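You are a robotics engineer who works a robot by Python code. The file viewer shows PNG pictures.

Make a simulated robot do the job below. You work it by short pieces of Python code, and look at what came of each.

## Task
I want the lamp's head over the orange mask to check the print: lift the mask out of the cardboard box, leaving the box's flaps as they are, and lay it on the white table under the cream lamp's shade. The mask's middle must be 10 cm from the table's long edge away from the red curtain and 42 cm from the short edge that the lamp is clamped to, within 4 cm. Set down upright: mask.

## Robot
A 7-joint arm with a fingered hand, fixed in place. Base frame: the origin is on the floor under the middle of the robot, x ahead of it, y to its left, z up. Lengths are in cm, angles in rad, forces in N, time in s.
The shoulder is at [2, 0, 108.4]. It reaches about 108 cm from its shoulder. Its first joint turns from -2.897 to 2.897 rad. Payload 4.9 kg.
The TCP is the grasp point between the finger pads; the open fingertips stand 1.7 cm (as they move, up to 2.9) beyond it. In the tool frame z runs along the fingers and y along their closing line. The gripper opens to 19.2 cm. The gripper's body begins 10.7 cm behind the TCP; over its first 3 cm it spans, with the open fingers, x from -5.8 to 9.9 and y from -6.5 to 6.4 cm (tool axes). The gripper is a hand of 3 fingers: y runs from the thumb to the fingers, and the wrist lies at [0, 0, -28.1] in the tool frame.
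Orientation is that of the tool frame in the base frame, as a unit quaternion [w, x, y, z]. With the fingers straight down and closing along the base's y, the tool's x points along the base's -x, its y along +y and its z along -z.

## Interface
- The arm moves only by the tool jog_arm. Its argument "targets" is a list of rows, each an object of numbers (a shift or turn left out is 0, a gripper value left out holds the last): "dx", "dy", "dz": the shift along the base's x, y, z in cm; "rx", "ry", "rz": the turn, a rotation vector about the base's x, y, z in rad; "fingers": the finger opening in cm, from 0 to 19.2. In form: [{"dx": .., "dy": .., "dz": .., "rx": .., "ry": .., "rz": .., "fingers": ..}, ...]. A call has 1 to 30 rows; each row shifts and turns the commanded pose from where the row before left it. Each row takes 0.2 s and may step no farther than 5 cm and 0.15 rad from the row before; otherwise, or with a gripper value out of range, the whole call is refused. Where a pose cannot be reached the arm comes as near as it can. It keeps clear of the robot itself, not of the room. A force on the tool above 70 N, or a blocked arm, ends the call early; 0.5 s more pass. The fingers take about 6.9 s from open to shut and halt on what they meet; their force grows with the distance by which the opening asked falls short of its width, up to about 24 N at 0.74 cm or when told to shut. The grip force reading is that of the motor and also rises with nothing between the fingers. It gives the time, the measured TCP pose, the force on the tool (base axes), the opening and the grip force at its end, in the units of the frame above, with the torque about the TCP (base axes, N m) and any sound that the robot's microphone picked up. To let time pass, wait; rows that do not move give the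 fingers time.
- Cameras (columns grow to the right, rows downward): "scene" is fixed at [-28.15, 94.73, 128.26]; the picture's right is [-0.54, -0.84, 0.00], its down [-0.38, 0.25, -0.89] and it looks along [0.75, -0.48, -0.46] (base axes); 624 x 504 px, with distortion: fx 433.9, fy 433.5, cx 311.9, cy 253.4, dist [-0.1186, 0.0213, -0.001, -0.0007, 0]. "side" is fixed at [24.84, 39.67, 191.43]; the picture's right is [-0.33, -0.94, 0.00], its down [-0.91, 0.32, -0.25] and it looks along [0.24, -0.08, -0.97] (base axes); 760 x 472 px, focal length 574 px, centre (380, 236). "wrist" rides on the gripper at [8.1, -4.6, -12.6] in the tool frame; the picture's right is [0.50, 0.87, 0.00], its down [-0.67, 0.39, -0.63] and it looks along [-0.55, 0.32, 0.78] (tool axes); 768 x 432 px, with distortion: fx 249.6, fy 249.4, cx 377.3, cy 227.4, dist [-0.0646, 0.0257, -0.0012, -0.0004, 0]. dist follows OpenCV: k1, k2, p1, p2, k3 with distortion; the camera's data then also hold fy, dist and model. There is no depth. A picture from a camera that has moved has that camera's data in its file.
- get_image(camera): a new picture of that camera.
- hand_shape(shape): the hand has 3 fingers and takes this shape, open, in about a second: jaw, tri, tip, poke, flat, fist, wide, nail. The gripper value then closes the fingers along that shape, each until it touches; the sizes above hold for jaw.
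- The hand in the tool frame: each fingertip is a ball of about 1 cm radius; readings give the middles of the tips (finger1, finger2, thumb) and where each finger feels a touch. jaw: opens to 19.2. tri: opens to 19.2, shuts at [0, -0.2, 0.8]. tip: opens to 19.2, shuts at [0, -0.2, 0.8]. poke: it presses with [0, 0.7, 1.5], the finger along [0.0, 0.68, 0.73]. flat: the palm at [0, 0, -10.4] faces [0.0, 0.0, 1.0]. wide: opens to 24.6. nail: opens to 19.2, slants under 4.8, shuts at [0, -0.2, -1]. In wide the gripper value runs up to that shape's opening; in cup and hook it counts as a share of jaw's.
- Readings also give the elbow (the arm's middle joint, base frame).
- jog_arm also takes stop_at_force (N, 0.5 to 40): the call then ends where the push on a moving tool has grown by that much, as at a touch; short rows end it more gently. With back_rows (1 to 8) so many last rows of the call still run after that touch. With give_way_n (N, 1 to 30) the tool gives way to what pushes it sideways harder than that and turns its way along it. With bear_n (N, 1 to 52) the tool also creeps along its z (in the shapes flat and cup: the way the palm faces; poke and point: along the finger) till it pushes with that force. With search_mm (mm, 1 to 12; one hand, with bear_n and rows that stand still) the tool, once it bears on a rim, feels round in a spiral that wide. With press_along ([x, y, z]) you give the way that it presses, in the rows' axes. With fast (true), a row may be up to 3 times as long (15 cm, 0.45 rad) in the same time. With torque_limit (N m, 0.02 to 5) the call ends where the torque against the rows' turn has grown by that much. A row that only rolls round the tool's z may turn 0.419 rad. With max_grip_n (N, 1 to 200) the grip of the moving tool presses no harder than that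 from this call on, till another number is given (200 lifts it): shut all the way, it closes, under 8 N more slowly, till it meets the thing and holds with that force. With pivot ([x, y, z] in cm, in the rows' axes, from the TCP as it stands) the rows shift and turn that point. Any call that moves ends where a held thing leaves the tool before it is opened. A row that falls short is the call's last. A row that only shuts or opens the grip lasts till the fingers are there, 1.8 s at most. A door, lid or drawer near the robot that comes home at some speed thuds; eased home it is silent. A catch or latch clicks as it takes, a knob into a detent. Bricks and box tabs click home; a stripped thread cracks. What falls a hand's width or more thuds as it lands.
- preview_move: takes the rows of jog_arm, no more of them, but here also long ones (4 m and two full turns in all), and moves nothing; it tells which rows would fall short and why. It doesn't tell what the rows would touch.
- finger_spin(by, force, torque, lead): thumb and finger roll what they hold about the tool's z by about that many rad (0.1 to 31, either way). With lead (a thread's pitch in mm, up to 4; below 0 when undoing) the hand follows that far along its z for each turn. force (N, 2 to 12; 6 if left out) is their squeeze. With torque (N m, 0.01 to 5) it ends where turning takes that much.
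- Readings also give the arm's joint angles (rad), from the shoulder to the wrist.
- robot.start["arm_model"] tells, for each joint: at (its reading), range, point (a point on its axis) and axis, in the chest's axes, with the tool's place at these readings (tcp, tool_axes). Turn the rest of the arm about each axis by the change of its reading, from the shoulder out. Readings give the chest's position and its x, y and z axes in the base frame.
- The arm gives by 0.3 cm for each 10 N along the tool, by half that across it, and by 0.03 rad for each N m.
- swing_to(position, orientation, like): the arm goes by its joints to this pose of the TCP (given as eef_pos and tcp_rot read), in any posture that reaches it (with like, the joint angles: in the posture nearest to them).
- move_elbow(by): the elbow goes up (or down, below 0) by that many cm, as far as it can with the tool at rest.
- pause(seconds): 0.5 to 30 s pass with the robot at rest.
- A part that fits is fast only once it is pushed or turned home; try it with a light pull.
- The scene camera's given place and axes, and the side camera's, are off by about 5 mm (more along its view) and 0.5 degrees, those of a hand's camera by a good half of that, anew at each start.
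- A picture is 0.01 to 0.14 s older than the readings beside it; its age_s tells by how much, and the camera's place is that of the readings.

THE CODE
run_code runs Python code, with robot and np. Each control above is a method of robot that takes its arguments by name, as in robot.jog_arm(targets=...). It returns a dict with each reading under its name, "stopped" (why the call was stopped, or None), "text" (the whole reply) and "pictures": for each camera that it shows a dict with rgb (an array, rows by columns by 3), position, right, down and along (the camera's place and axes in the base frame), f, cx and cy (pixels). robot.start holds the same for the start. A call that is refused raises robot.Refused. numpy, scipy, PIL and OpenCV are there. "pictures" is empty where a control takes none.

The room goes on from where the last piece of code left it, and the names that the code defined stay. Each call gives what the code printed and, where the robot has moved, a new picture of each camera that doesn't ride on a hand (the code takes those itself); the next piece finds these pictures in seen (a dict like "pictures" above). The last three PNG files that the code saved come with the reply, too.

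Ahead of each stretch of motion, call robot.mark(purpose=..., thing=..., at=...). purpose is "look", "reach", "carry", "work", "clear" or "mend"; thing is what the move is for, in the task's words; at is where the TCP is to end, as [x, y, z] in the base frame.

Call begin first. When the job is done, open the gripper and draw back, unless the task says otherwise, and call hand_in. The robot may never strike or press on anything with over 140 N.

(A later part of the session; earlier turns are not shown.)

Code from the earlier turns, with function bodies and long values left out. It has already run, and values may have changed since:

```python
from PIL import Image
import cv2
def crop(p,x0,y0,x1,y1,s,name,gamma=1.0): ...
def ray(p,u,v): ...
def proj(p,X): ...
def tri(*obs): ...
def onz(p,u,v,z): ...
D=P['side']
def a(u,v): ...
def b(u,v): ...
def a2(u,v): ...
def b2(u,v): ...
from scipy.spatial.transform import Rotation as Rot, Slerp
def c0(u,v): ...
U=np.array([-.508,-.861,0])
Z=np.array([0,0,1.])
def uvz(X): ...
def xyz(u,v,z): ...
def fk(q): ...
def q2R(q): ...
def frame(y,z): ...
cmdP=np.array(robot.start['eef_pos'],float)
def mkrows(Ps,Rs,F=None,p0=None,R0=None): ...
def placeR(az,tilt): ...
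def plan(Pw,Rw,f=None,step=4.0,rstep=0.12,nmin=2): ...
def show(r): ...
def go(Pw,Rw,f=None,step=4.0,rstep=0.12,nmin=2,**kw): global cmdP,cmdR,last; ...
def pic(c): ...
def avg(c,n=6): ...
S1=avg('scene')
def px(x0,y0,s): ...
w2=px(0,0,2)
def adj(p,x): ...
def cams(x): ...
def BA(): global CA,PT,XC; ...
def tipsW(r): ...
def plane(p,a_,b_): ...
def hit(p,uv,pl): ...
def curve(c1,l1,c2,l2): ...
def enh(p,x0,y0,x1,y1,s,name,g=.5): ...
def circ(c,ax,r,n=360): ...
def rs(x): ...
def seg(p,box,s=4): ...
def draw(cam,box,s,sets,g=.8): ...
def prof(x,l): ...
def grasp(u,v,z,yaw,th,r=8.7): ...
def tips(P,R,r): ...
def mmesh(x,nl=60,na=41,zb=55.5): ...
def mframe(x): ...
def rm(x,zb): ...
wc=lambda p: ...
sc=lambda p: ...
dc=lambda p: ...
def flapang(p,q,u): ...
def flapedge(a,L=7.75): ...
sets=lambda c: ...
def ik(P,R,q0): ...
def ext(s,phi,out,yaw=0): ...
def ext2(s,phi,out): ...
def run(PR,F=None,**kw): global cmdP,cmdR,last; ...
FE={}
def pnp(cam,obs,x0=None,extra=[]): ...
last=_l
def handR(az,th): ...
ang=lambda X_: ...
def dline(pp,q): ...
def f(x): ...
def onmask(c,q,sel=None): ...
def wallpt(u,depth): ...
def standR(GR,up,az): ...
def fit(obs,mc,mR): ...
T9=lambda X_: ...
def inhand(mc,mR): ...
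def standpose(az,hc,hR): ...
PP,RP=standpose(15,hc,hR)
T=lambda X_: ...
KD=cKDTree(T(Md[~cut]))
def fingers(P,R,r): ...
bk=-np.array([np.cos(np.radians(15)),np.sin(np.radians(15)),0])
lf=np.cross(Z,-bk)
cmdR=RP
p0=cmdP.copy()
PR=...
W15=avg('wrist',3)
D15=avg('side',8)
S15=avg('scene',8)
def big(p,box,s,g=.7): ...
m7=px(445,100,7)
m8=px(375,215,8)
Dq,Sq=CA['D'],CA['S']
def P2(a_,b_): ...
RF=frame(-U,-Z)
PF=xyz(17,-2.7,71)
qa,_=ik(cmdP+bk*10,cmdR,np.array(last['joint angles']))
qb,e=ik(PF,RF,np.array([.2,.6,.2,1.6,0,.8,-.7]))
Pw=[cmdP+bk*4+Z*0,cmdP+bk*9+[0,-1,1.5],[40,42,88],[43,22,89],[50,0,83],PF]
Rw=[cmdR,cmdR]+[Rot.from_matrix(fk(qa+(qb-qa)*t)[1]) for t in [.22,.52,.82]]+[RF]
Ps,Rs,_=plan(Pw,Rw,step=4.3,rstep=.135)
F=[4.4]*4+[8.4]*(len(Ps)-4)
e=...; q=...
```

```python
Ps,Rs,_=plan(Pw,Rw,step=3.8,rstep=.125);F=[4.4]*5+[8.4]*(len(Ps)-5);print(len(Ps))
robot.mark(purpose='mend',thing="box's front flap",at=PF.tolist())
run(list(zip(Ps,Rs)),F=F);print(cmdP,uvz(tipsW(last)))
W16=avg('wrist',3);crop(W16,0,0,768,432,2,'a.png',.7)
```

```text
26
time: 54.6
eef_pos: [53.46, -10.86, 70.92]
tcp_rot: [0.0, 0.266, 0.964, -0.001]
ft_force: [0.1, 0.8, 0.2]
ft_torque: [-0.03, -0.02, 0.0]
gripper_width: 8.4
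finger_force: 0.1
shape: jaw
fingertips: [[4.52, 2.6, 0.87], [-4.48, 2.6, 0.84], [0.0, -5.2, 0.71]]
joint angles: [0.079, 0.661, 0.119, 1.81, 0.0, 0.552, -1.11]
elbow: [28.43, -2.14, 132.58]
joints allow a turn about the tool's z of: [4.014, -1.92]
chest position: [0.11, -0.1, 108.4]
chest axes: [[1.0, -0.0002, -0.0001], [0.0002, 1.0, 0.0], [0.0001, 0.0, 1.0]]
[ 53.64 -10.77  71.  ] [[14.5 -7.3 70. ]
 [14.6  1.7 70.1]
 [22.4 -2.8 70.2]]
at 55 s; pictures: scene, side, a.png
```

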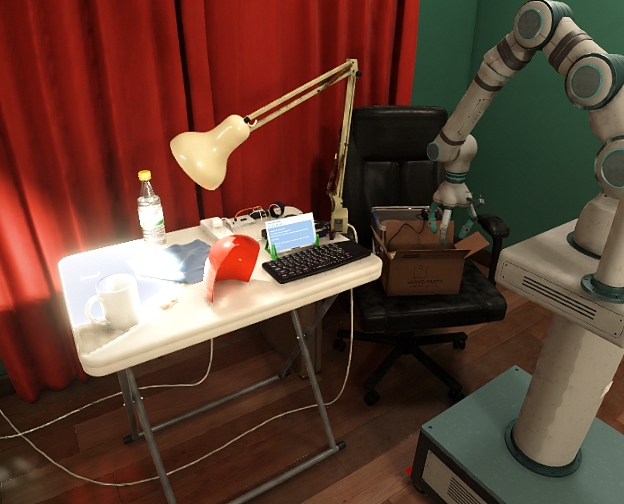

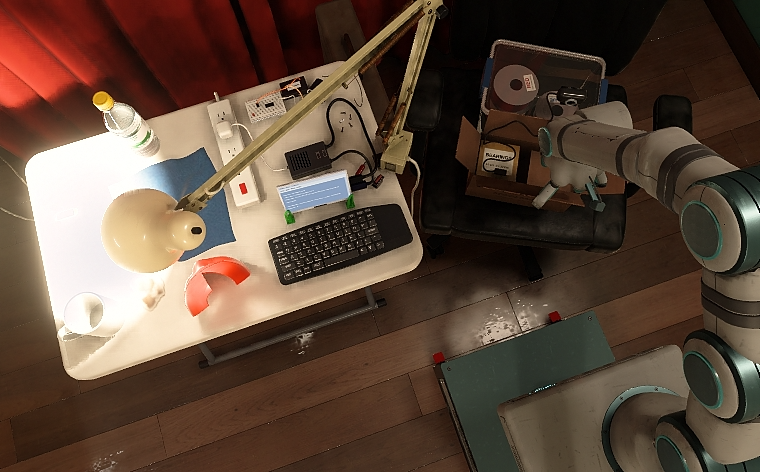

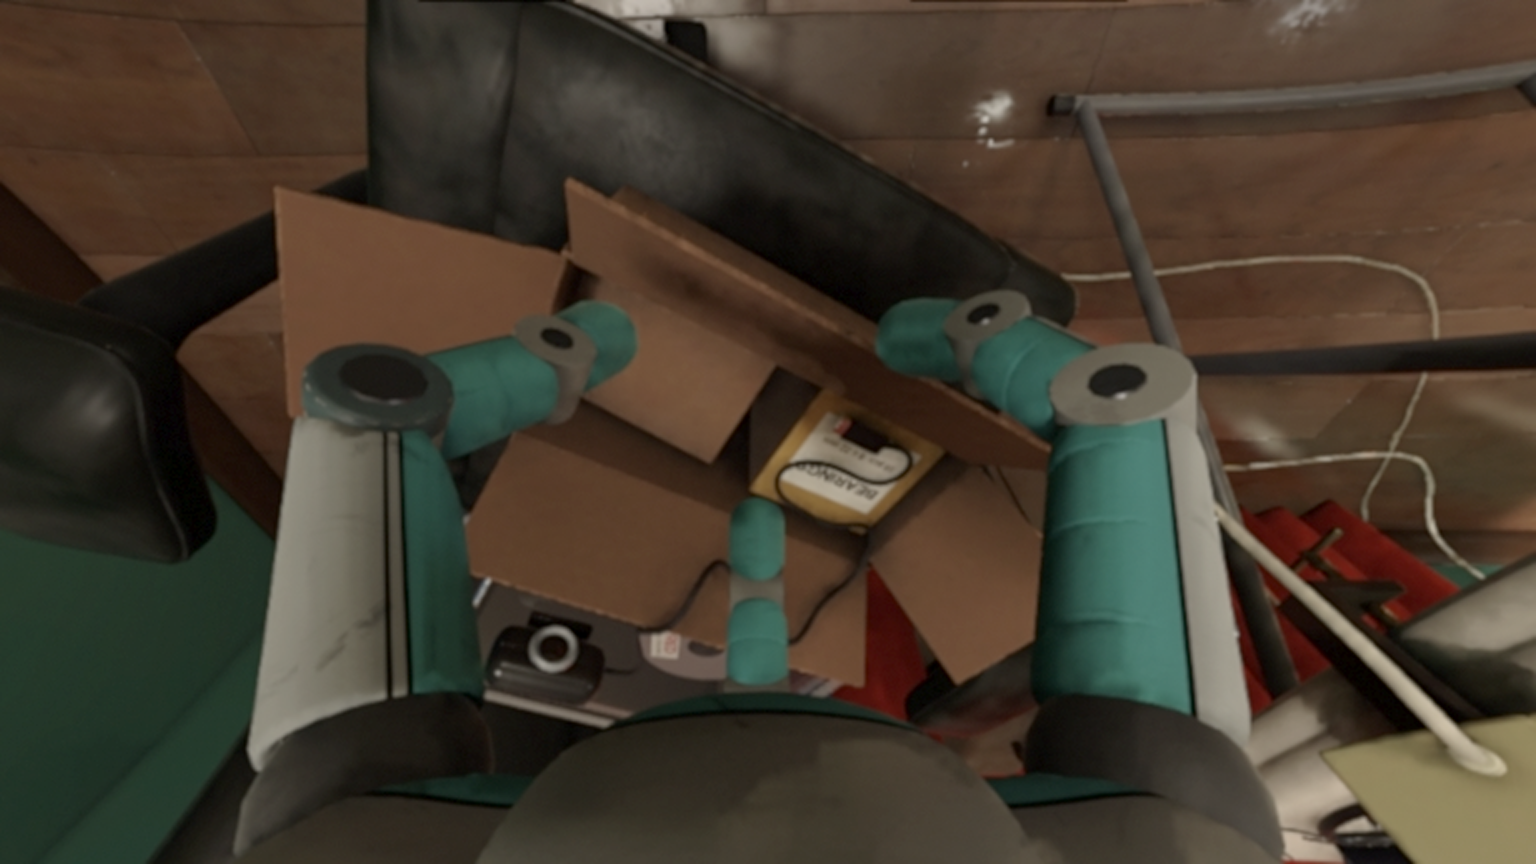

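```python
off=cmdP-tipsW(last)[0]
PR=[(xyz(14.5,v,z)+off,cmdR) for v,z in [(-7.3,69.2),(-7.3,67.9),(-7.25,66.6),(-7.05,65.7),(-6.65,65.15),(-6.25,64.95),(-5.9,65.1),(-5.6,65.38),(-5.4,65.57),(-5.3,65.67)]]
robot.mark(purpose='mend',thing="box's front flap",at=PR[-1][0].tolist())
run(PR,stop_at_force=6);print(uvz(tipsW(last)))
W17=avg('wrist',3);crop(W17,0,0,768,432,2,'a.png',.7)
print('before',uvz(hit(wc(W16),w2(569,179),(xyz(25.5,0,0),U))),uvz(hit(wc(W16),w2(568,255),(xyz(25.9,0,0),U))))
D17=avg('side',6);S17=avg('scene',6)
Image.fromarray(big(D17,(445,100,640,225),7)).save('b.png')
Image.fromarray(np.vstack([big(S17,(375,215,500,302),8),big(S1,(375,215,500,302),8)])).save('c.png')
```

```text
time: 57.9
eef_pos: [55.29, -11.98, 66.69]
tcp_rot: [0.002, 0.267, 0.964, -0.001]
ft_force: [-0.5, 0.2, -1.1]
ft_torque: [-0.04, -0.01, -0.01]
gripper_width: 8.42
finger_force: 0.1
shape: jaw
fingertips: [[4.52, 2.6, 0.87], [-4.48, 2.6, 0.84], [0.0, -5.2, 0.71]]
touch: [[3.69, 2.53, 0.23], -, -]
joint angles: [0.094, 0.782, 0.133, 1.698, -0.003, 0.527, -1.124]
elbow: [31.35, -2.69, 129.2]
joints allow a turn about the tool's z of: [4.014, -1.745]
chest position: [0.11, -0.1, 108.4]
chest axes: [[1.0, -0.0002, -0.0001], [0.0002, 1.0, 0.0], [0.0001, 0.0, 1.0]]
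[[14.6 -5.2 65.8]
 [14.6  3.8 65.9]
 [22.4 -0.7 66. ]]
before [25.5 -5.4 66. ] [25.9 -0.2 59.7]
at 58 s; pictures: scene, side, a.png, b.png, c.png
```

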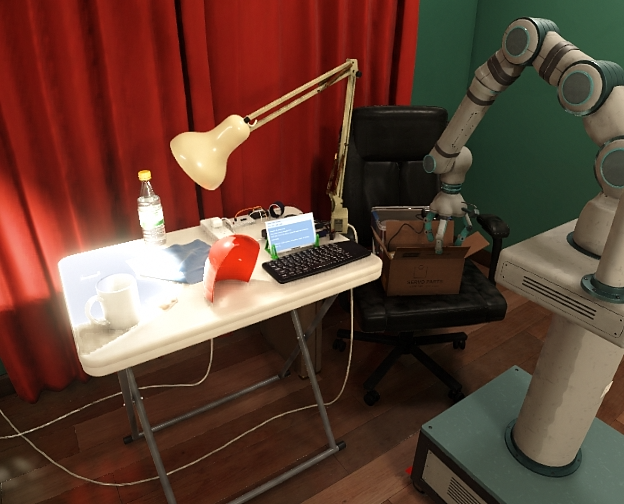

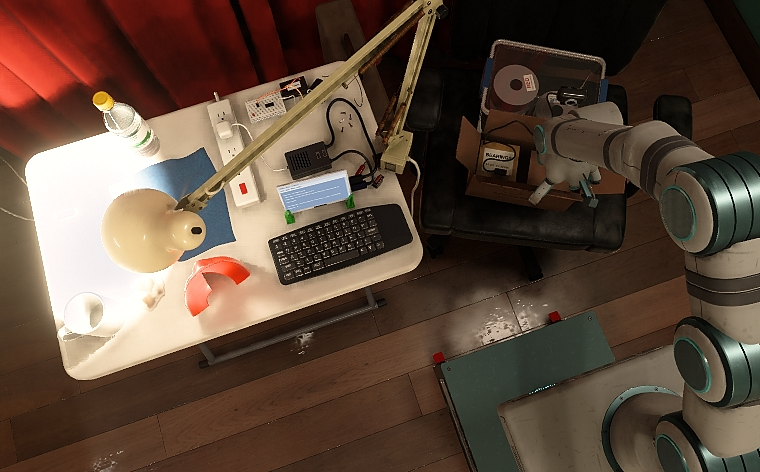

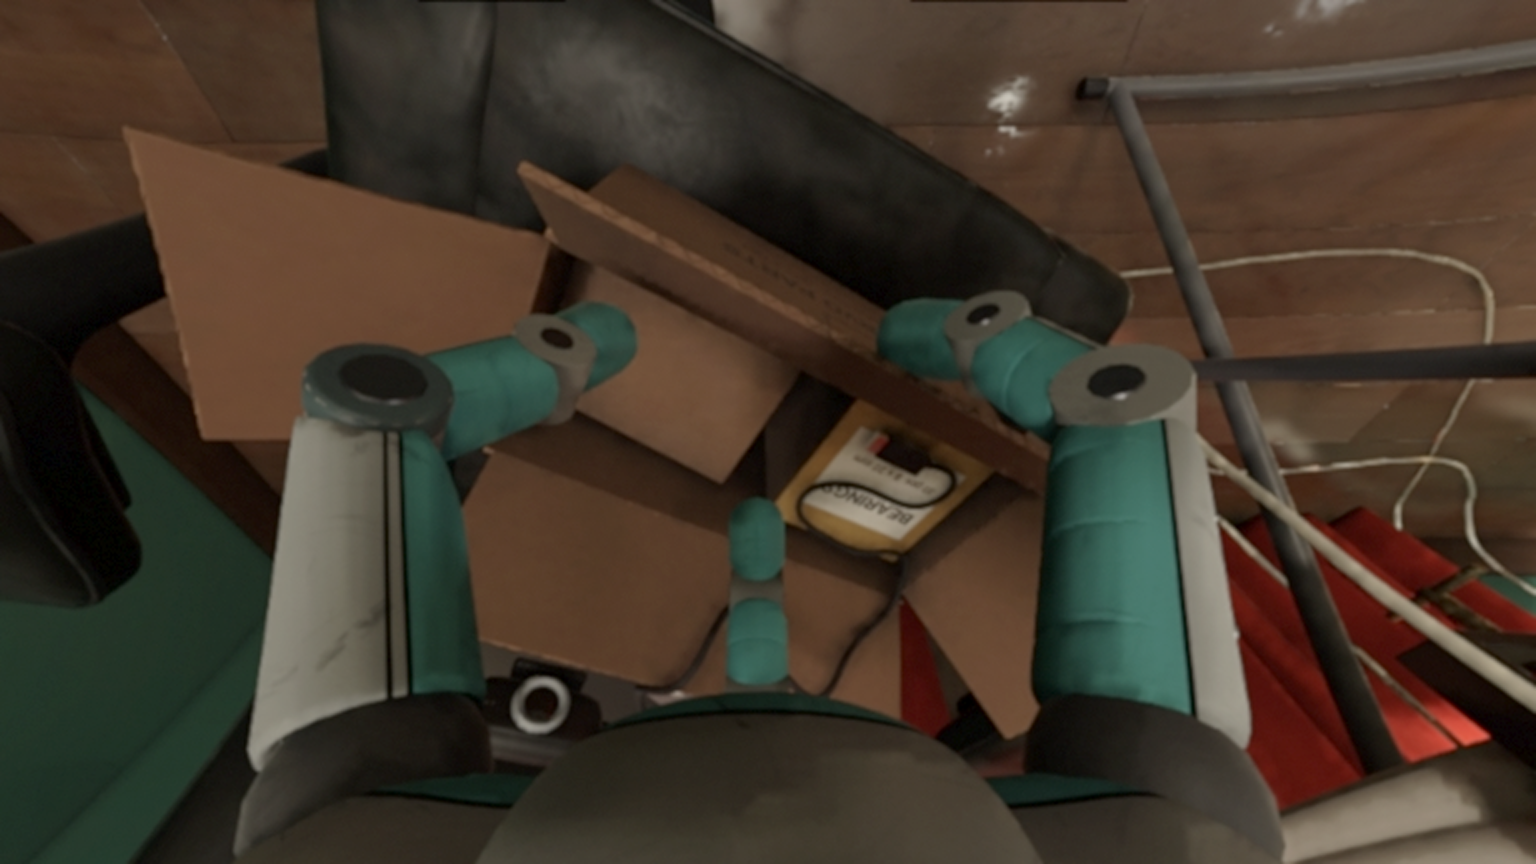

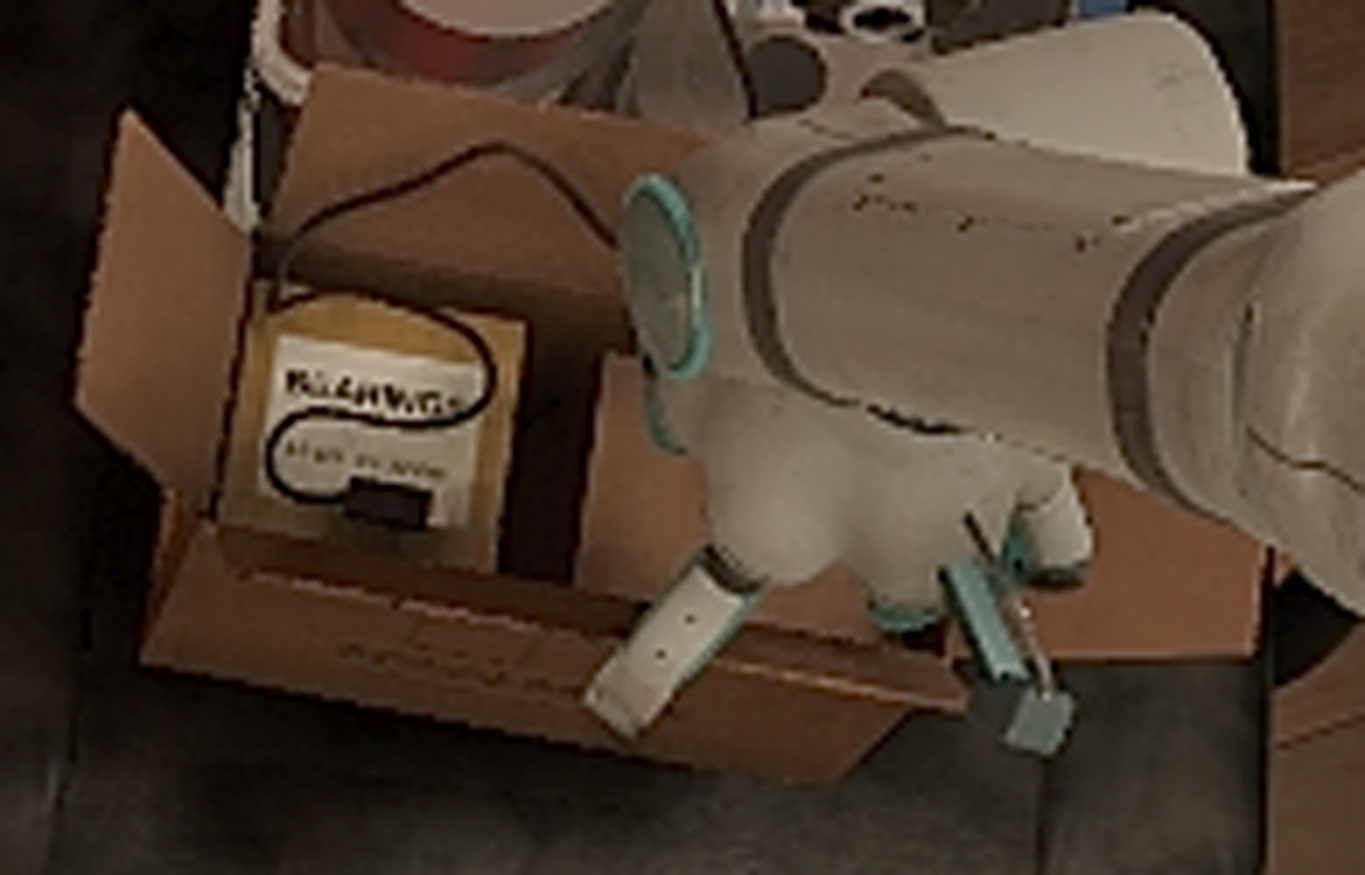

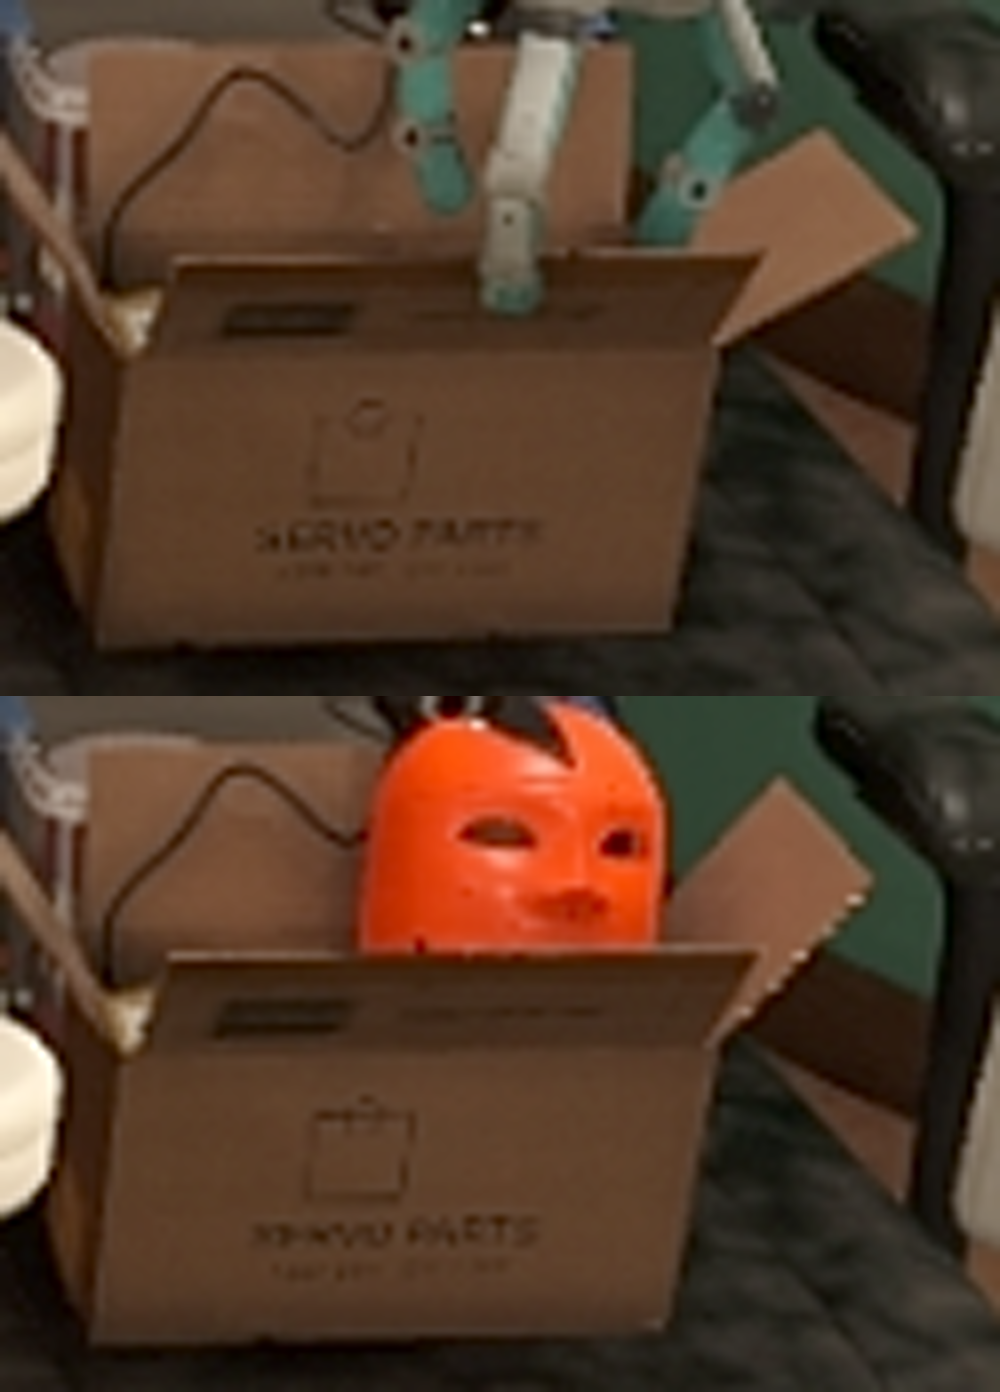

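```python
A16,A17=wc(W16),wc(W17)
for n,p,q in [('arm back corner',(180,561),(92,604)),('arm front corner',(105,350),(-20,345)),('rff',(276,187),(124,127))]:
    X_,e=tri((A16,*w2(*p)),(A17,*w2(*q)));print(n,uvz(X_),e)
print(uvz(tri((A16,*w2(180,561)),(Dq,659,97),(Sq,*m8(818,8)))[0]),uvz(tri((A16,*w2(105,350)),(Dq,657,148),(Sq,*m8(955,145)))[0]))
print(uvz(hit(A17,w2(521,163),(xyz(25.5,0,0),U))))
```

```text
arm back corner [40.2 25.8 65.6] [0.0, 0.0]
arm front corner [46.9 17.5 59.2] [0.12, 0.12]
rff [33.9 -0.6 66. ] [0.04, 0.04]
[40.3 25.7 65.3] [42.2 12.9 63.4]
[25.5 -4.7 67.2]
at 58 s; pictures: none, as the robot has not moved
```

```python
off=cmdP-tipsW(last)[2]
th=lambda u,v,z:xyz(u,v,z)+off
robot.mark(purpose='mend',thing="box's right flap",at=th(32.35,3.9,66.5).tolist())
run([(th(*p),cmdR) for p in [(22.4,-1.2,66.1),(22.4,-1.9,67),(22.7,-2.1,68.7),(24,-1.6,70.2),(26.7,0,70.8),(30,2,70.7),(33.2,3.4,70.1),(35.3,3.9,68.8),(35.9,3.9,67.3),(35.9,3.9,66.2),(35.75,3.9,65.5)]])
run([(th(u,3.9,z),cmdR) for u,z in [(35.35,64.8),(34.7,64.3),(34.0,64.2),(33.6,64.85),(33.2,65.5),(32.8,66.0),(32.5,66.33),(32.36,66.48)]],stop_at_force=6);print(uvz(tipsW(last)))
W18=avg('wrist',3);crop(W18,0,0,768,432,2,'a.png',.7)
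D18=avg('side',6);S18=avg('scene',6)
Image.fromarray(big(D18,(445,100,640,225),7)).save('b.png')
Image.fromarray(np.vstack([big(S18,(375,215,500,302),8),big(S1,(375,215,500,302),8)])).save('c.png')
```

```text
time: 60.6
eef_pos: [52.54, -25.77, 66.25]
tcp_rot: [0.001, 0.267, 0.964, -0.001]
ft_force: [0.3, -0.4, 0.5]
ft_torque: [0.01, -0.03, 0.01]
gripper_width: 8.37
finger_force: 0.0
shape: jaw
fingertips: [[4.45, 2.55, 0.78], [-4.48, 2.6, 0.84], [0.0, -5.2, 0.71]]
joint angles: [0.351, 0.82, 0.147, 1.611, -0.002, 0.564, -1.382]
elbow: [30.34, -10.01, 127.78]
joints allow a turn about the tool's z of: [4.363, -1.571]
chest position: [0.11, -0.1, 108.4]
chest axes: [[1.0, -0.0002, -0.0001], [0.0002, 1.0, 0.0], [0.0001, 0.0, 1.0]]
time: 63.2
eef_pos: [54.39, -22.77, 67.26]
tcp_rot: [0.002, 0.267, 0.964, -0.001]
ft_force: [0.3, -0.3, -0.3]
ft_torque: [0.03, 0.0, 0.03]
gripper_width: 8.34
finger_force: 0.1
shape: jaw
fingertips: [[4.45, 2.55, 0.78], [-4.48, 2.6, 0.84], [0.04, -5.07, 0.8]]
joint angles: [0.291, 0.805, 0.145, 1.607, -0.002, 0.583, -1.321]
elbow: [30.91, -8.88, 128.27]
joints allow a turn about the tool's z of: [4.363, -1.571]
chest position: [0.11, -0.1, 108.4]
chest axes: [[1.0, -0.0002, -0.0001], [0.0002, 1.0, 0.0], [0.0001, 0.0, 1.0]]
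[[24.4 -0.4 66.5]
 [24.4  8.5 66.4]
 [32.   4.  66.5]]
at 63 s; pictures: scene, side, a.png, b.png, c.png
```

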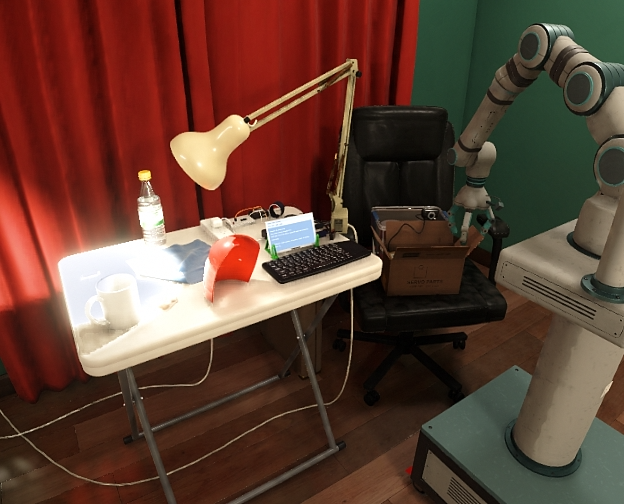

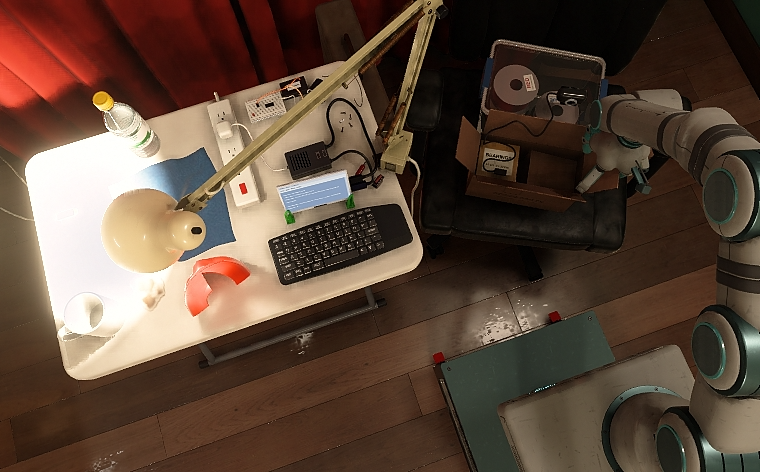

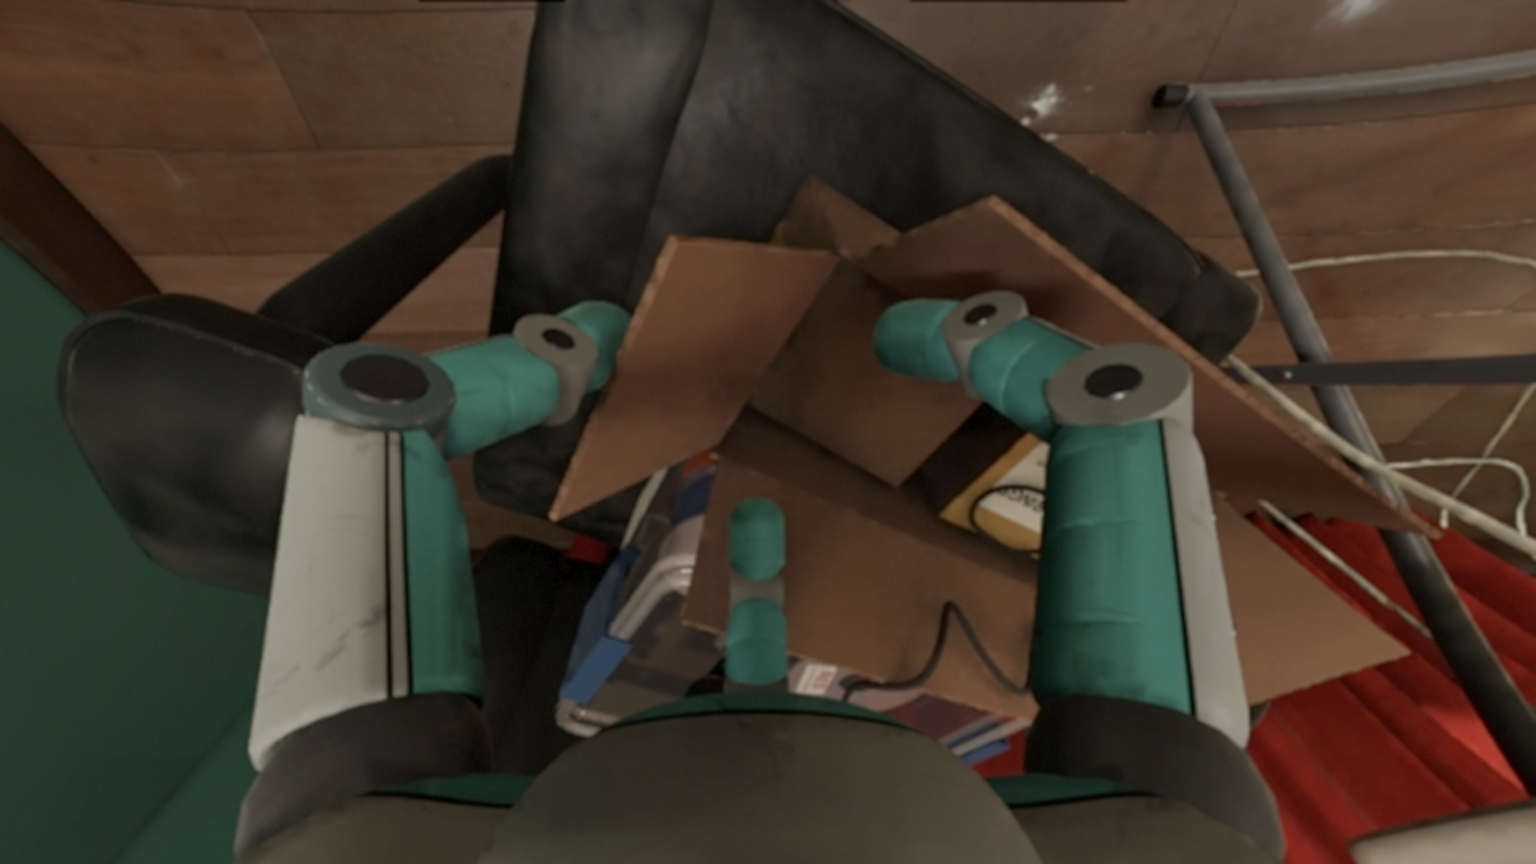

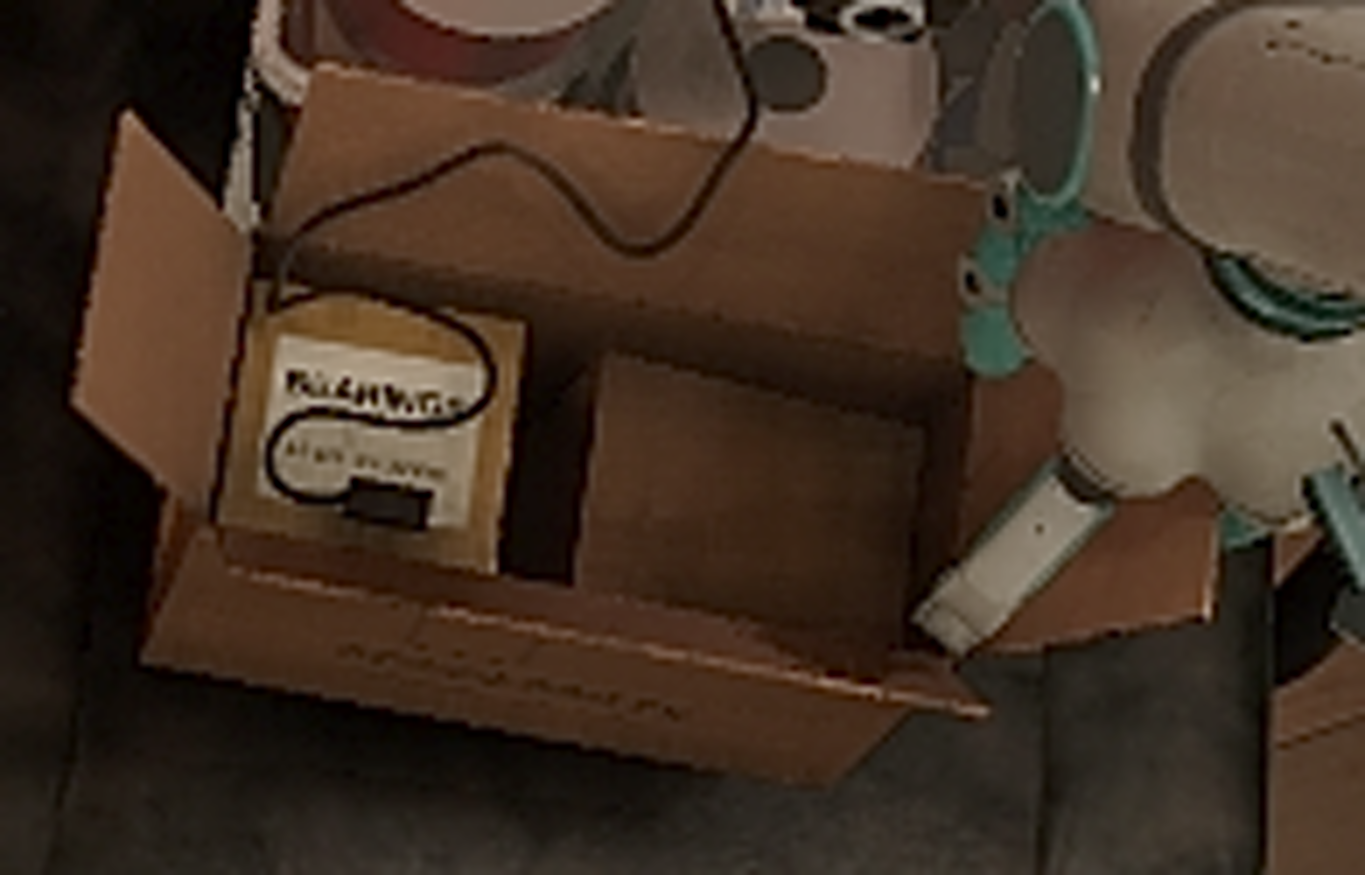

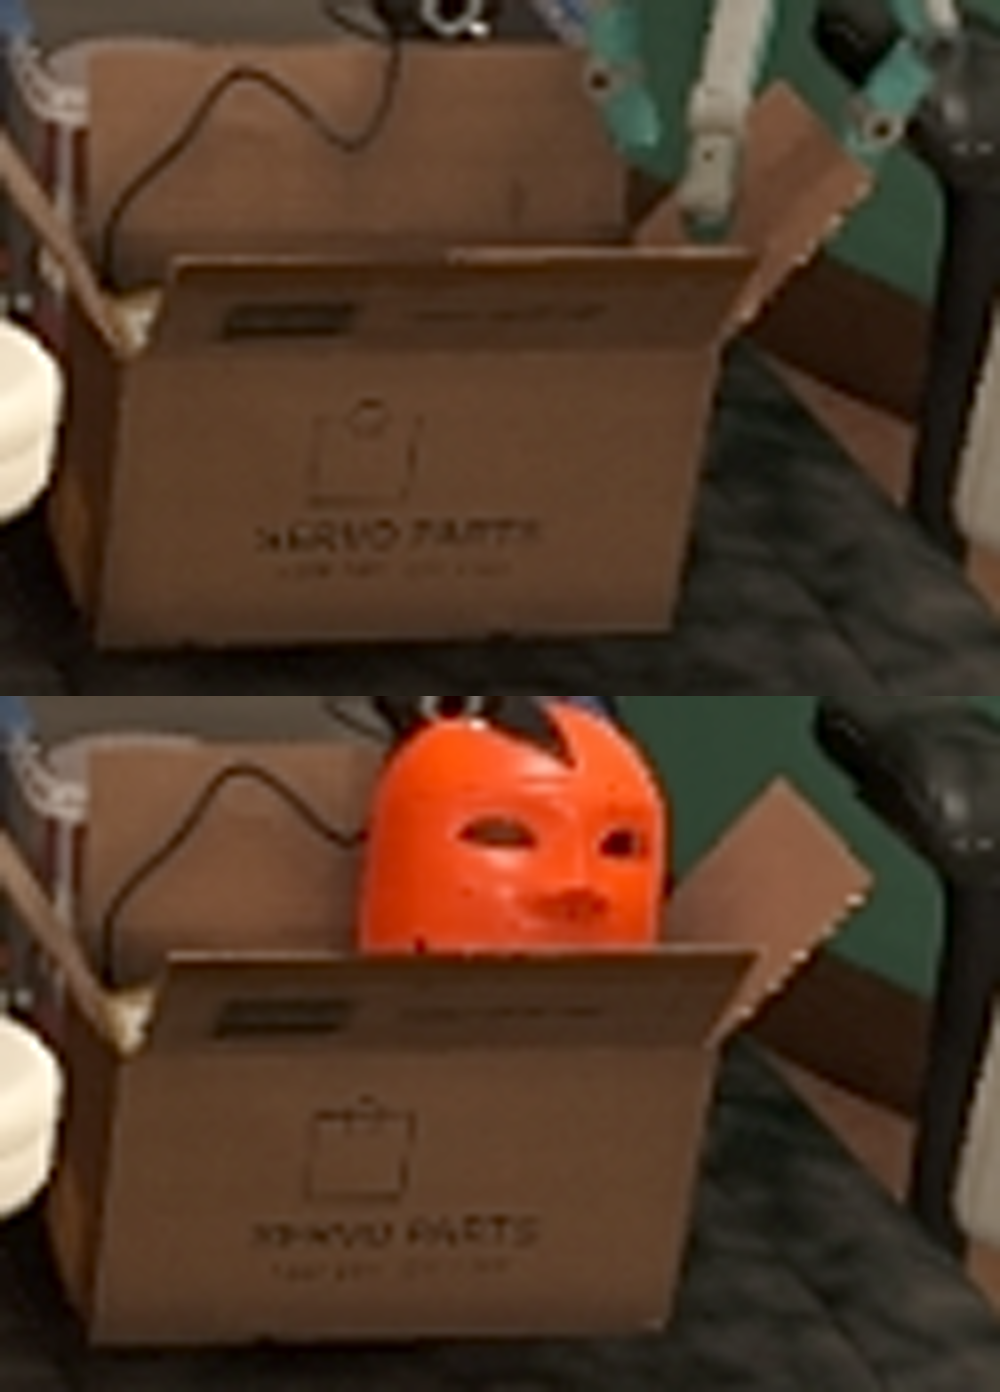

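```python
pts=[(32.8,3.9,66.5),(33.7,3.9,67.1),(34.3,3.9,68.5),(34.4,3.7,70.8),(34.4,3,73.5),(34.4,2,76.2),(34.4,.7,78.7),(34.4,-.8,81),(34.4,-2.4,83),(34.4,-4,84.8),(34.4,-5.5,86.4),(34.4,-6.8,87.7),(34.4,-7.7,88.6),(34.4,-8.1,89)]
robot.mark(purpose='clear',thing='cardboard box',at=th(*pts[-1]).tolist())
run([(th(*p),cmdR) for p in pts],F=[8.4]*4+[19.2]*10)
D19=avg('side',6);S19=avg('scene',6)
Image.fromarray(np.vstack([np.hstack([big(S19,(365,205,500,302),5),big(S1,(365,205,500,302),5)]),np.hstack([big(D19,(430,90,655,230),3),big(D,(430,90,655,230),3)])])).save('a.png')
crop(S19,170,195,310,320,8,'b.png',1.1)
Image.fromarray(draw(dc(D19),(130,210,290,350),7,[(proj(Dq,T(np.array([FE[k] for k in ['notch','hornRt','hornR','hornL']]))),(0,0,255))],1.1)).save('c.png')
```

```text
time: 66.3
eef_pos: [43.08, -18.36, 89.73]
tcp_rot: [0.002, 0.267, 0.964, -0.001]
ft_force: [0.2, -0.4, -0.2]
ft_torque: [-0.03, -0.01, 0.01]
gripper_width: 19.13
finger_force: 0.1
shape: jaw
fingertips: [[9.12, 5.3, 0.75], [-9.24, 5.32, 0.68], [0.05, -10.61, 0.87]]
joint angles: [0.269, 0.131, 0.091, 2.079, -0.002, 0.836, -1.3]
elbow: [12.15, -2.78, 142.87]
joints allow a turn about the tool's z of: [4.189, -1.571]
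chest position: [0.1, -0.1, 108.4]
chest axes: [[1.0, -0.0002, 0.0], [0.0002, 1.0, 0.0], [0.0, 0.0, 1.0]]
at 66 s; pictures: scene, side, a.png, b.png, c.png
```

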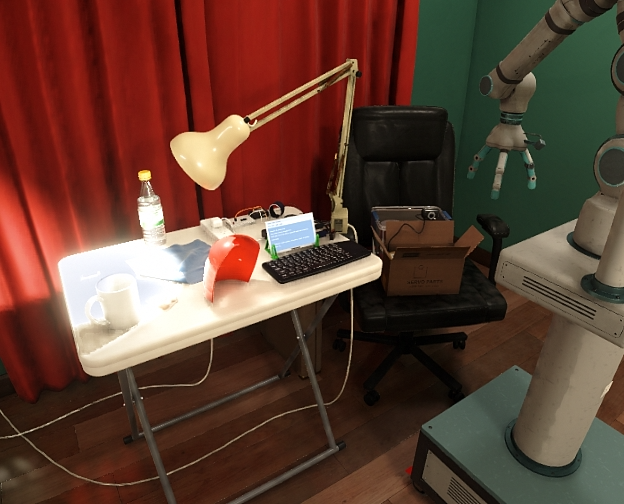

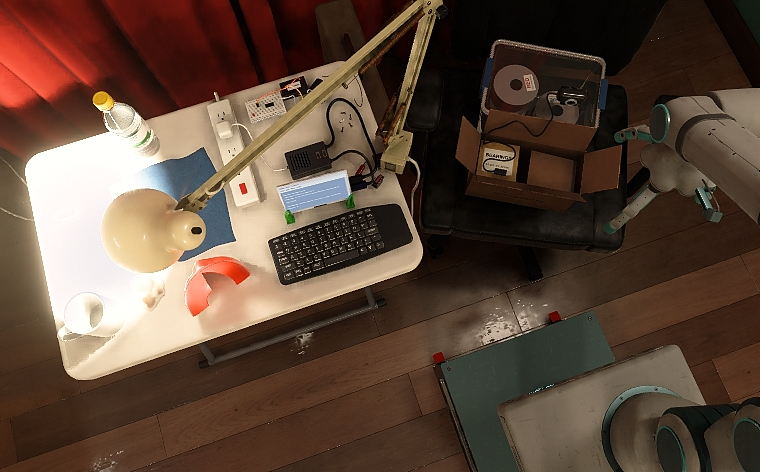

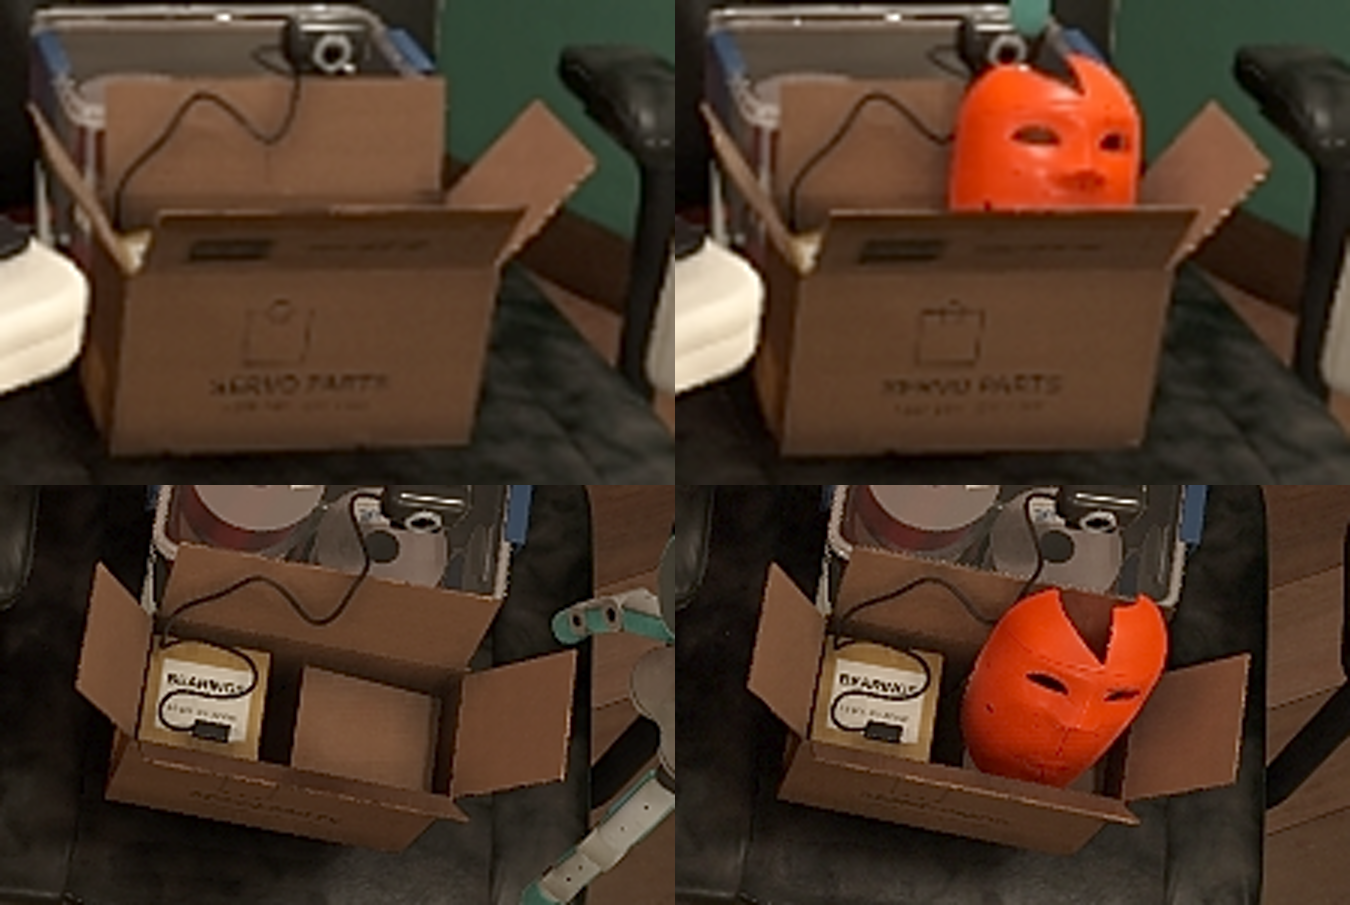

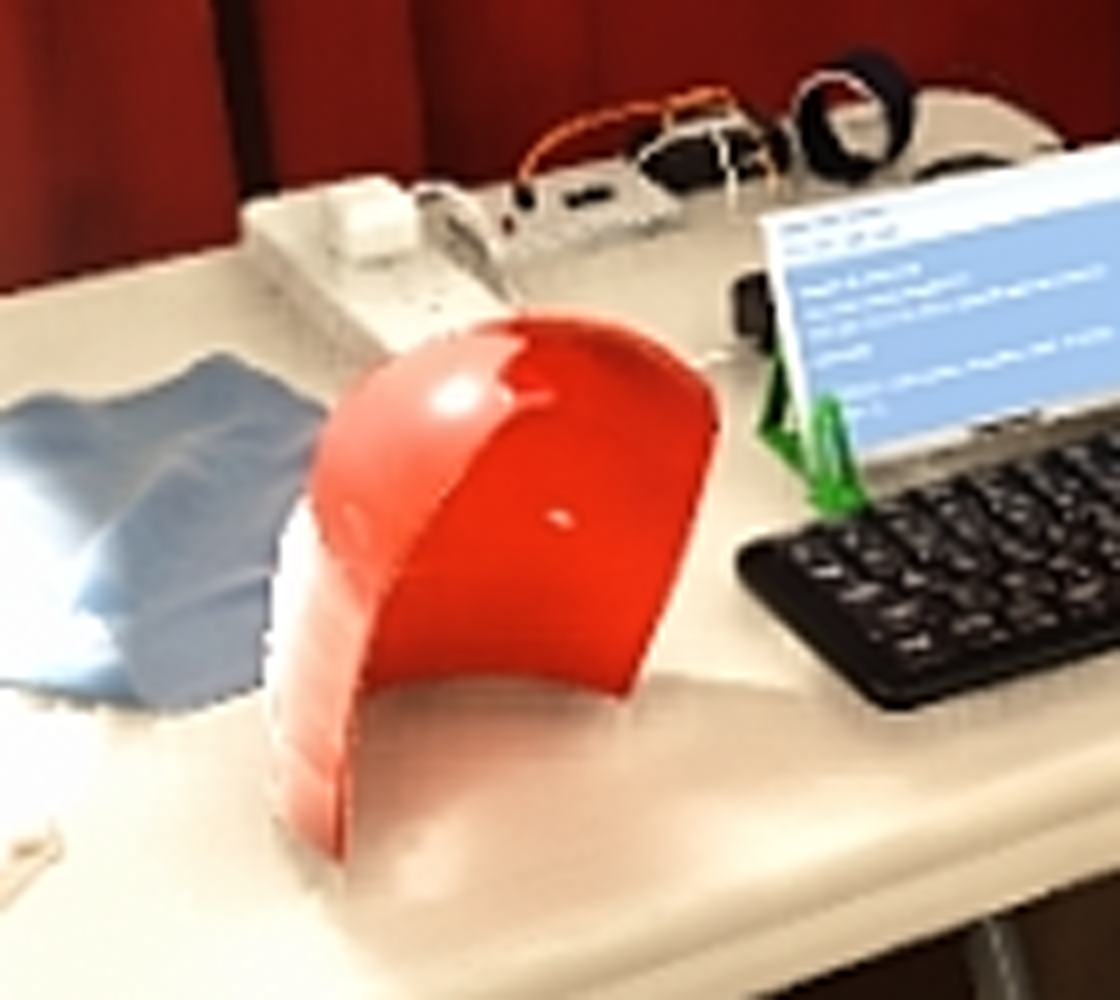

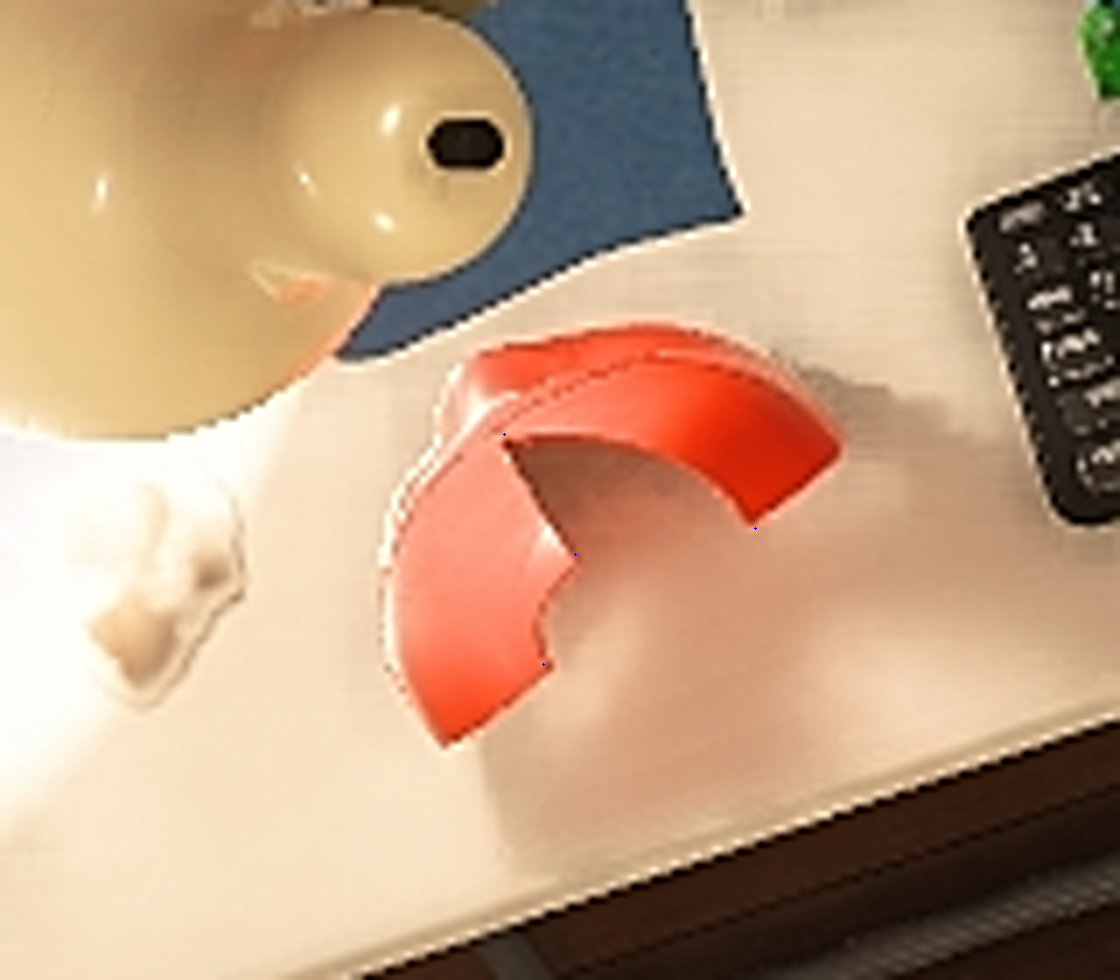

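Request:
hand_in()

```text
Handed in.
```

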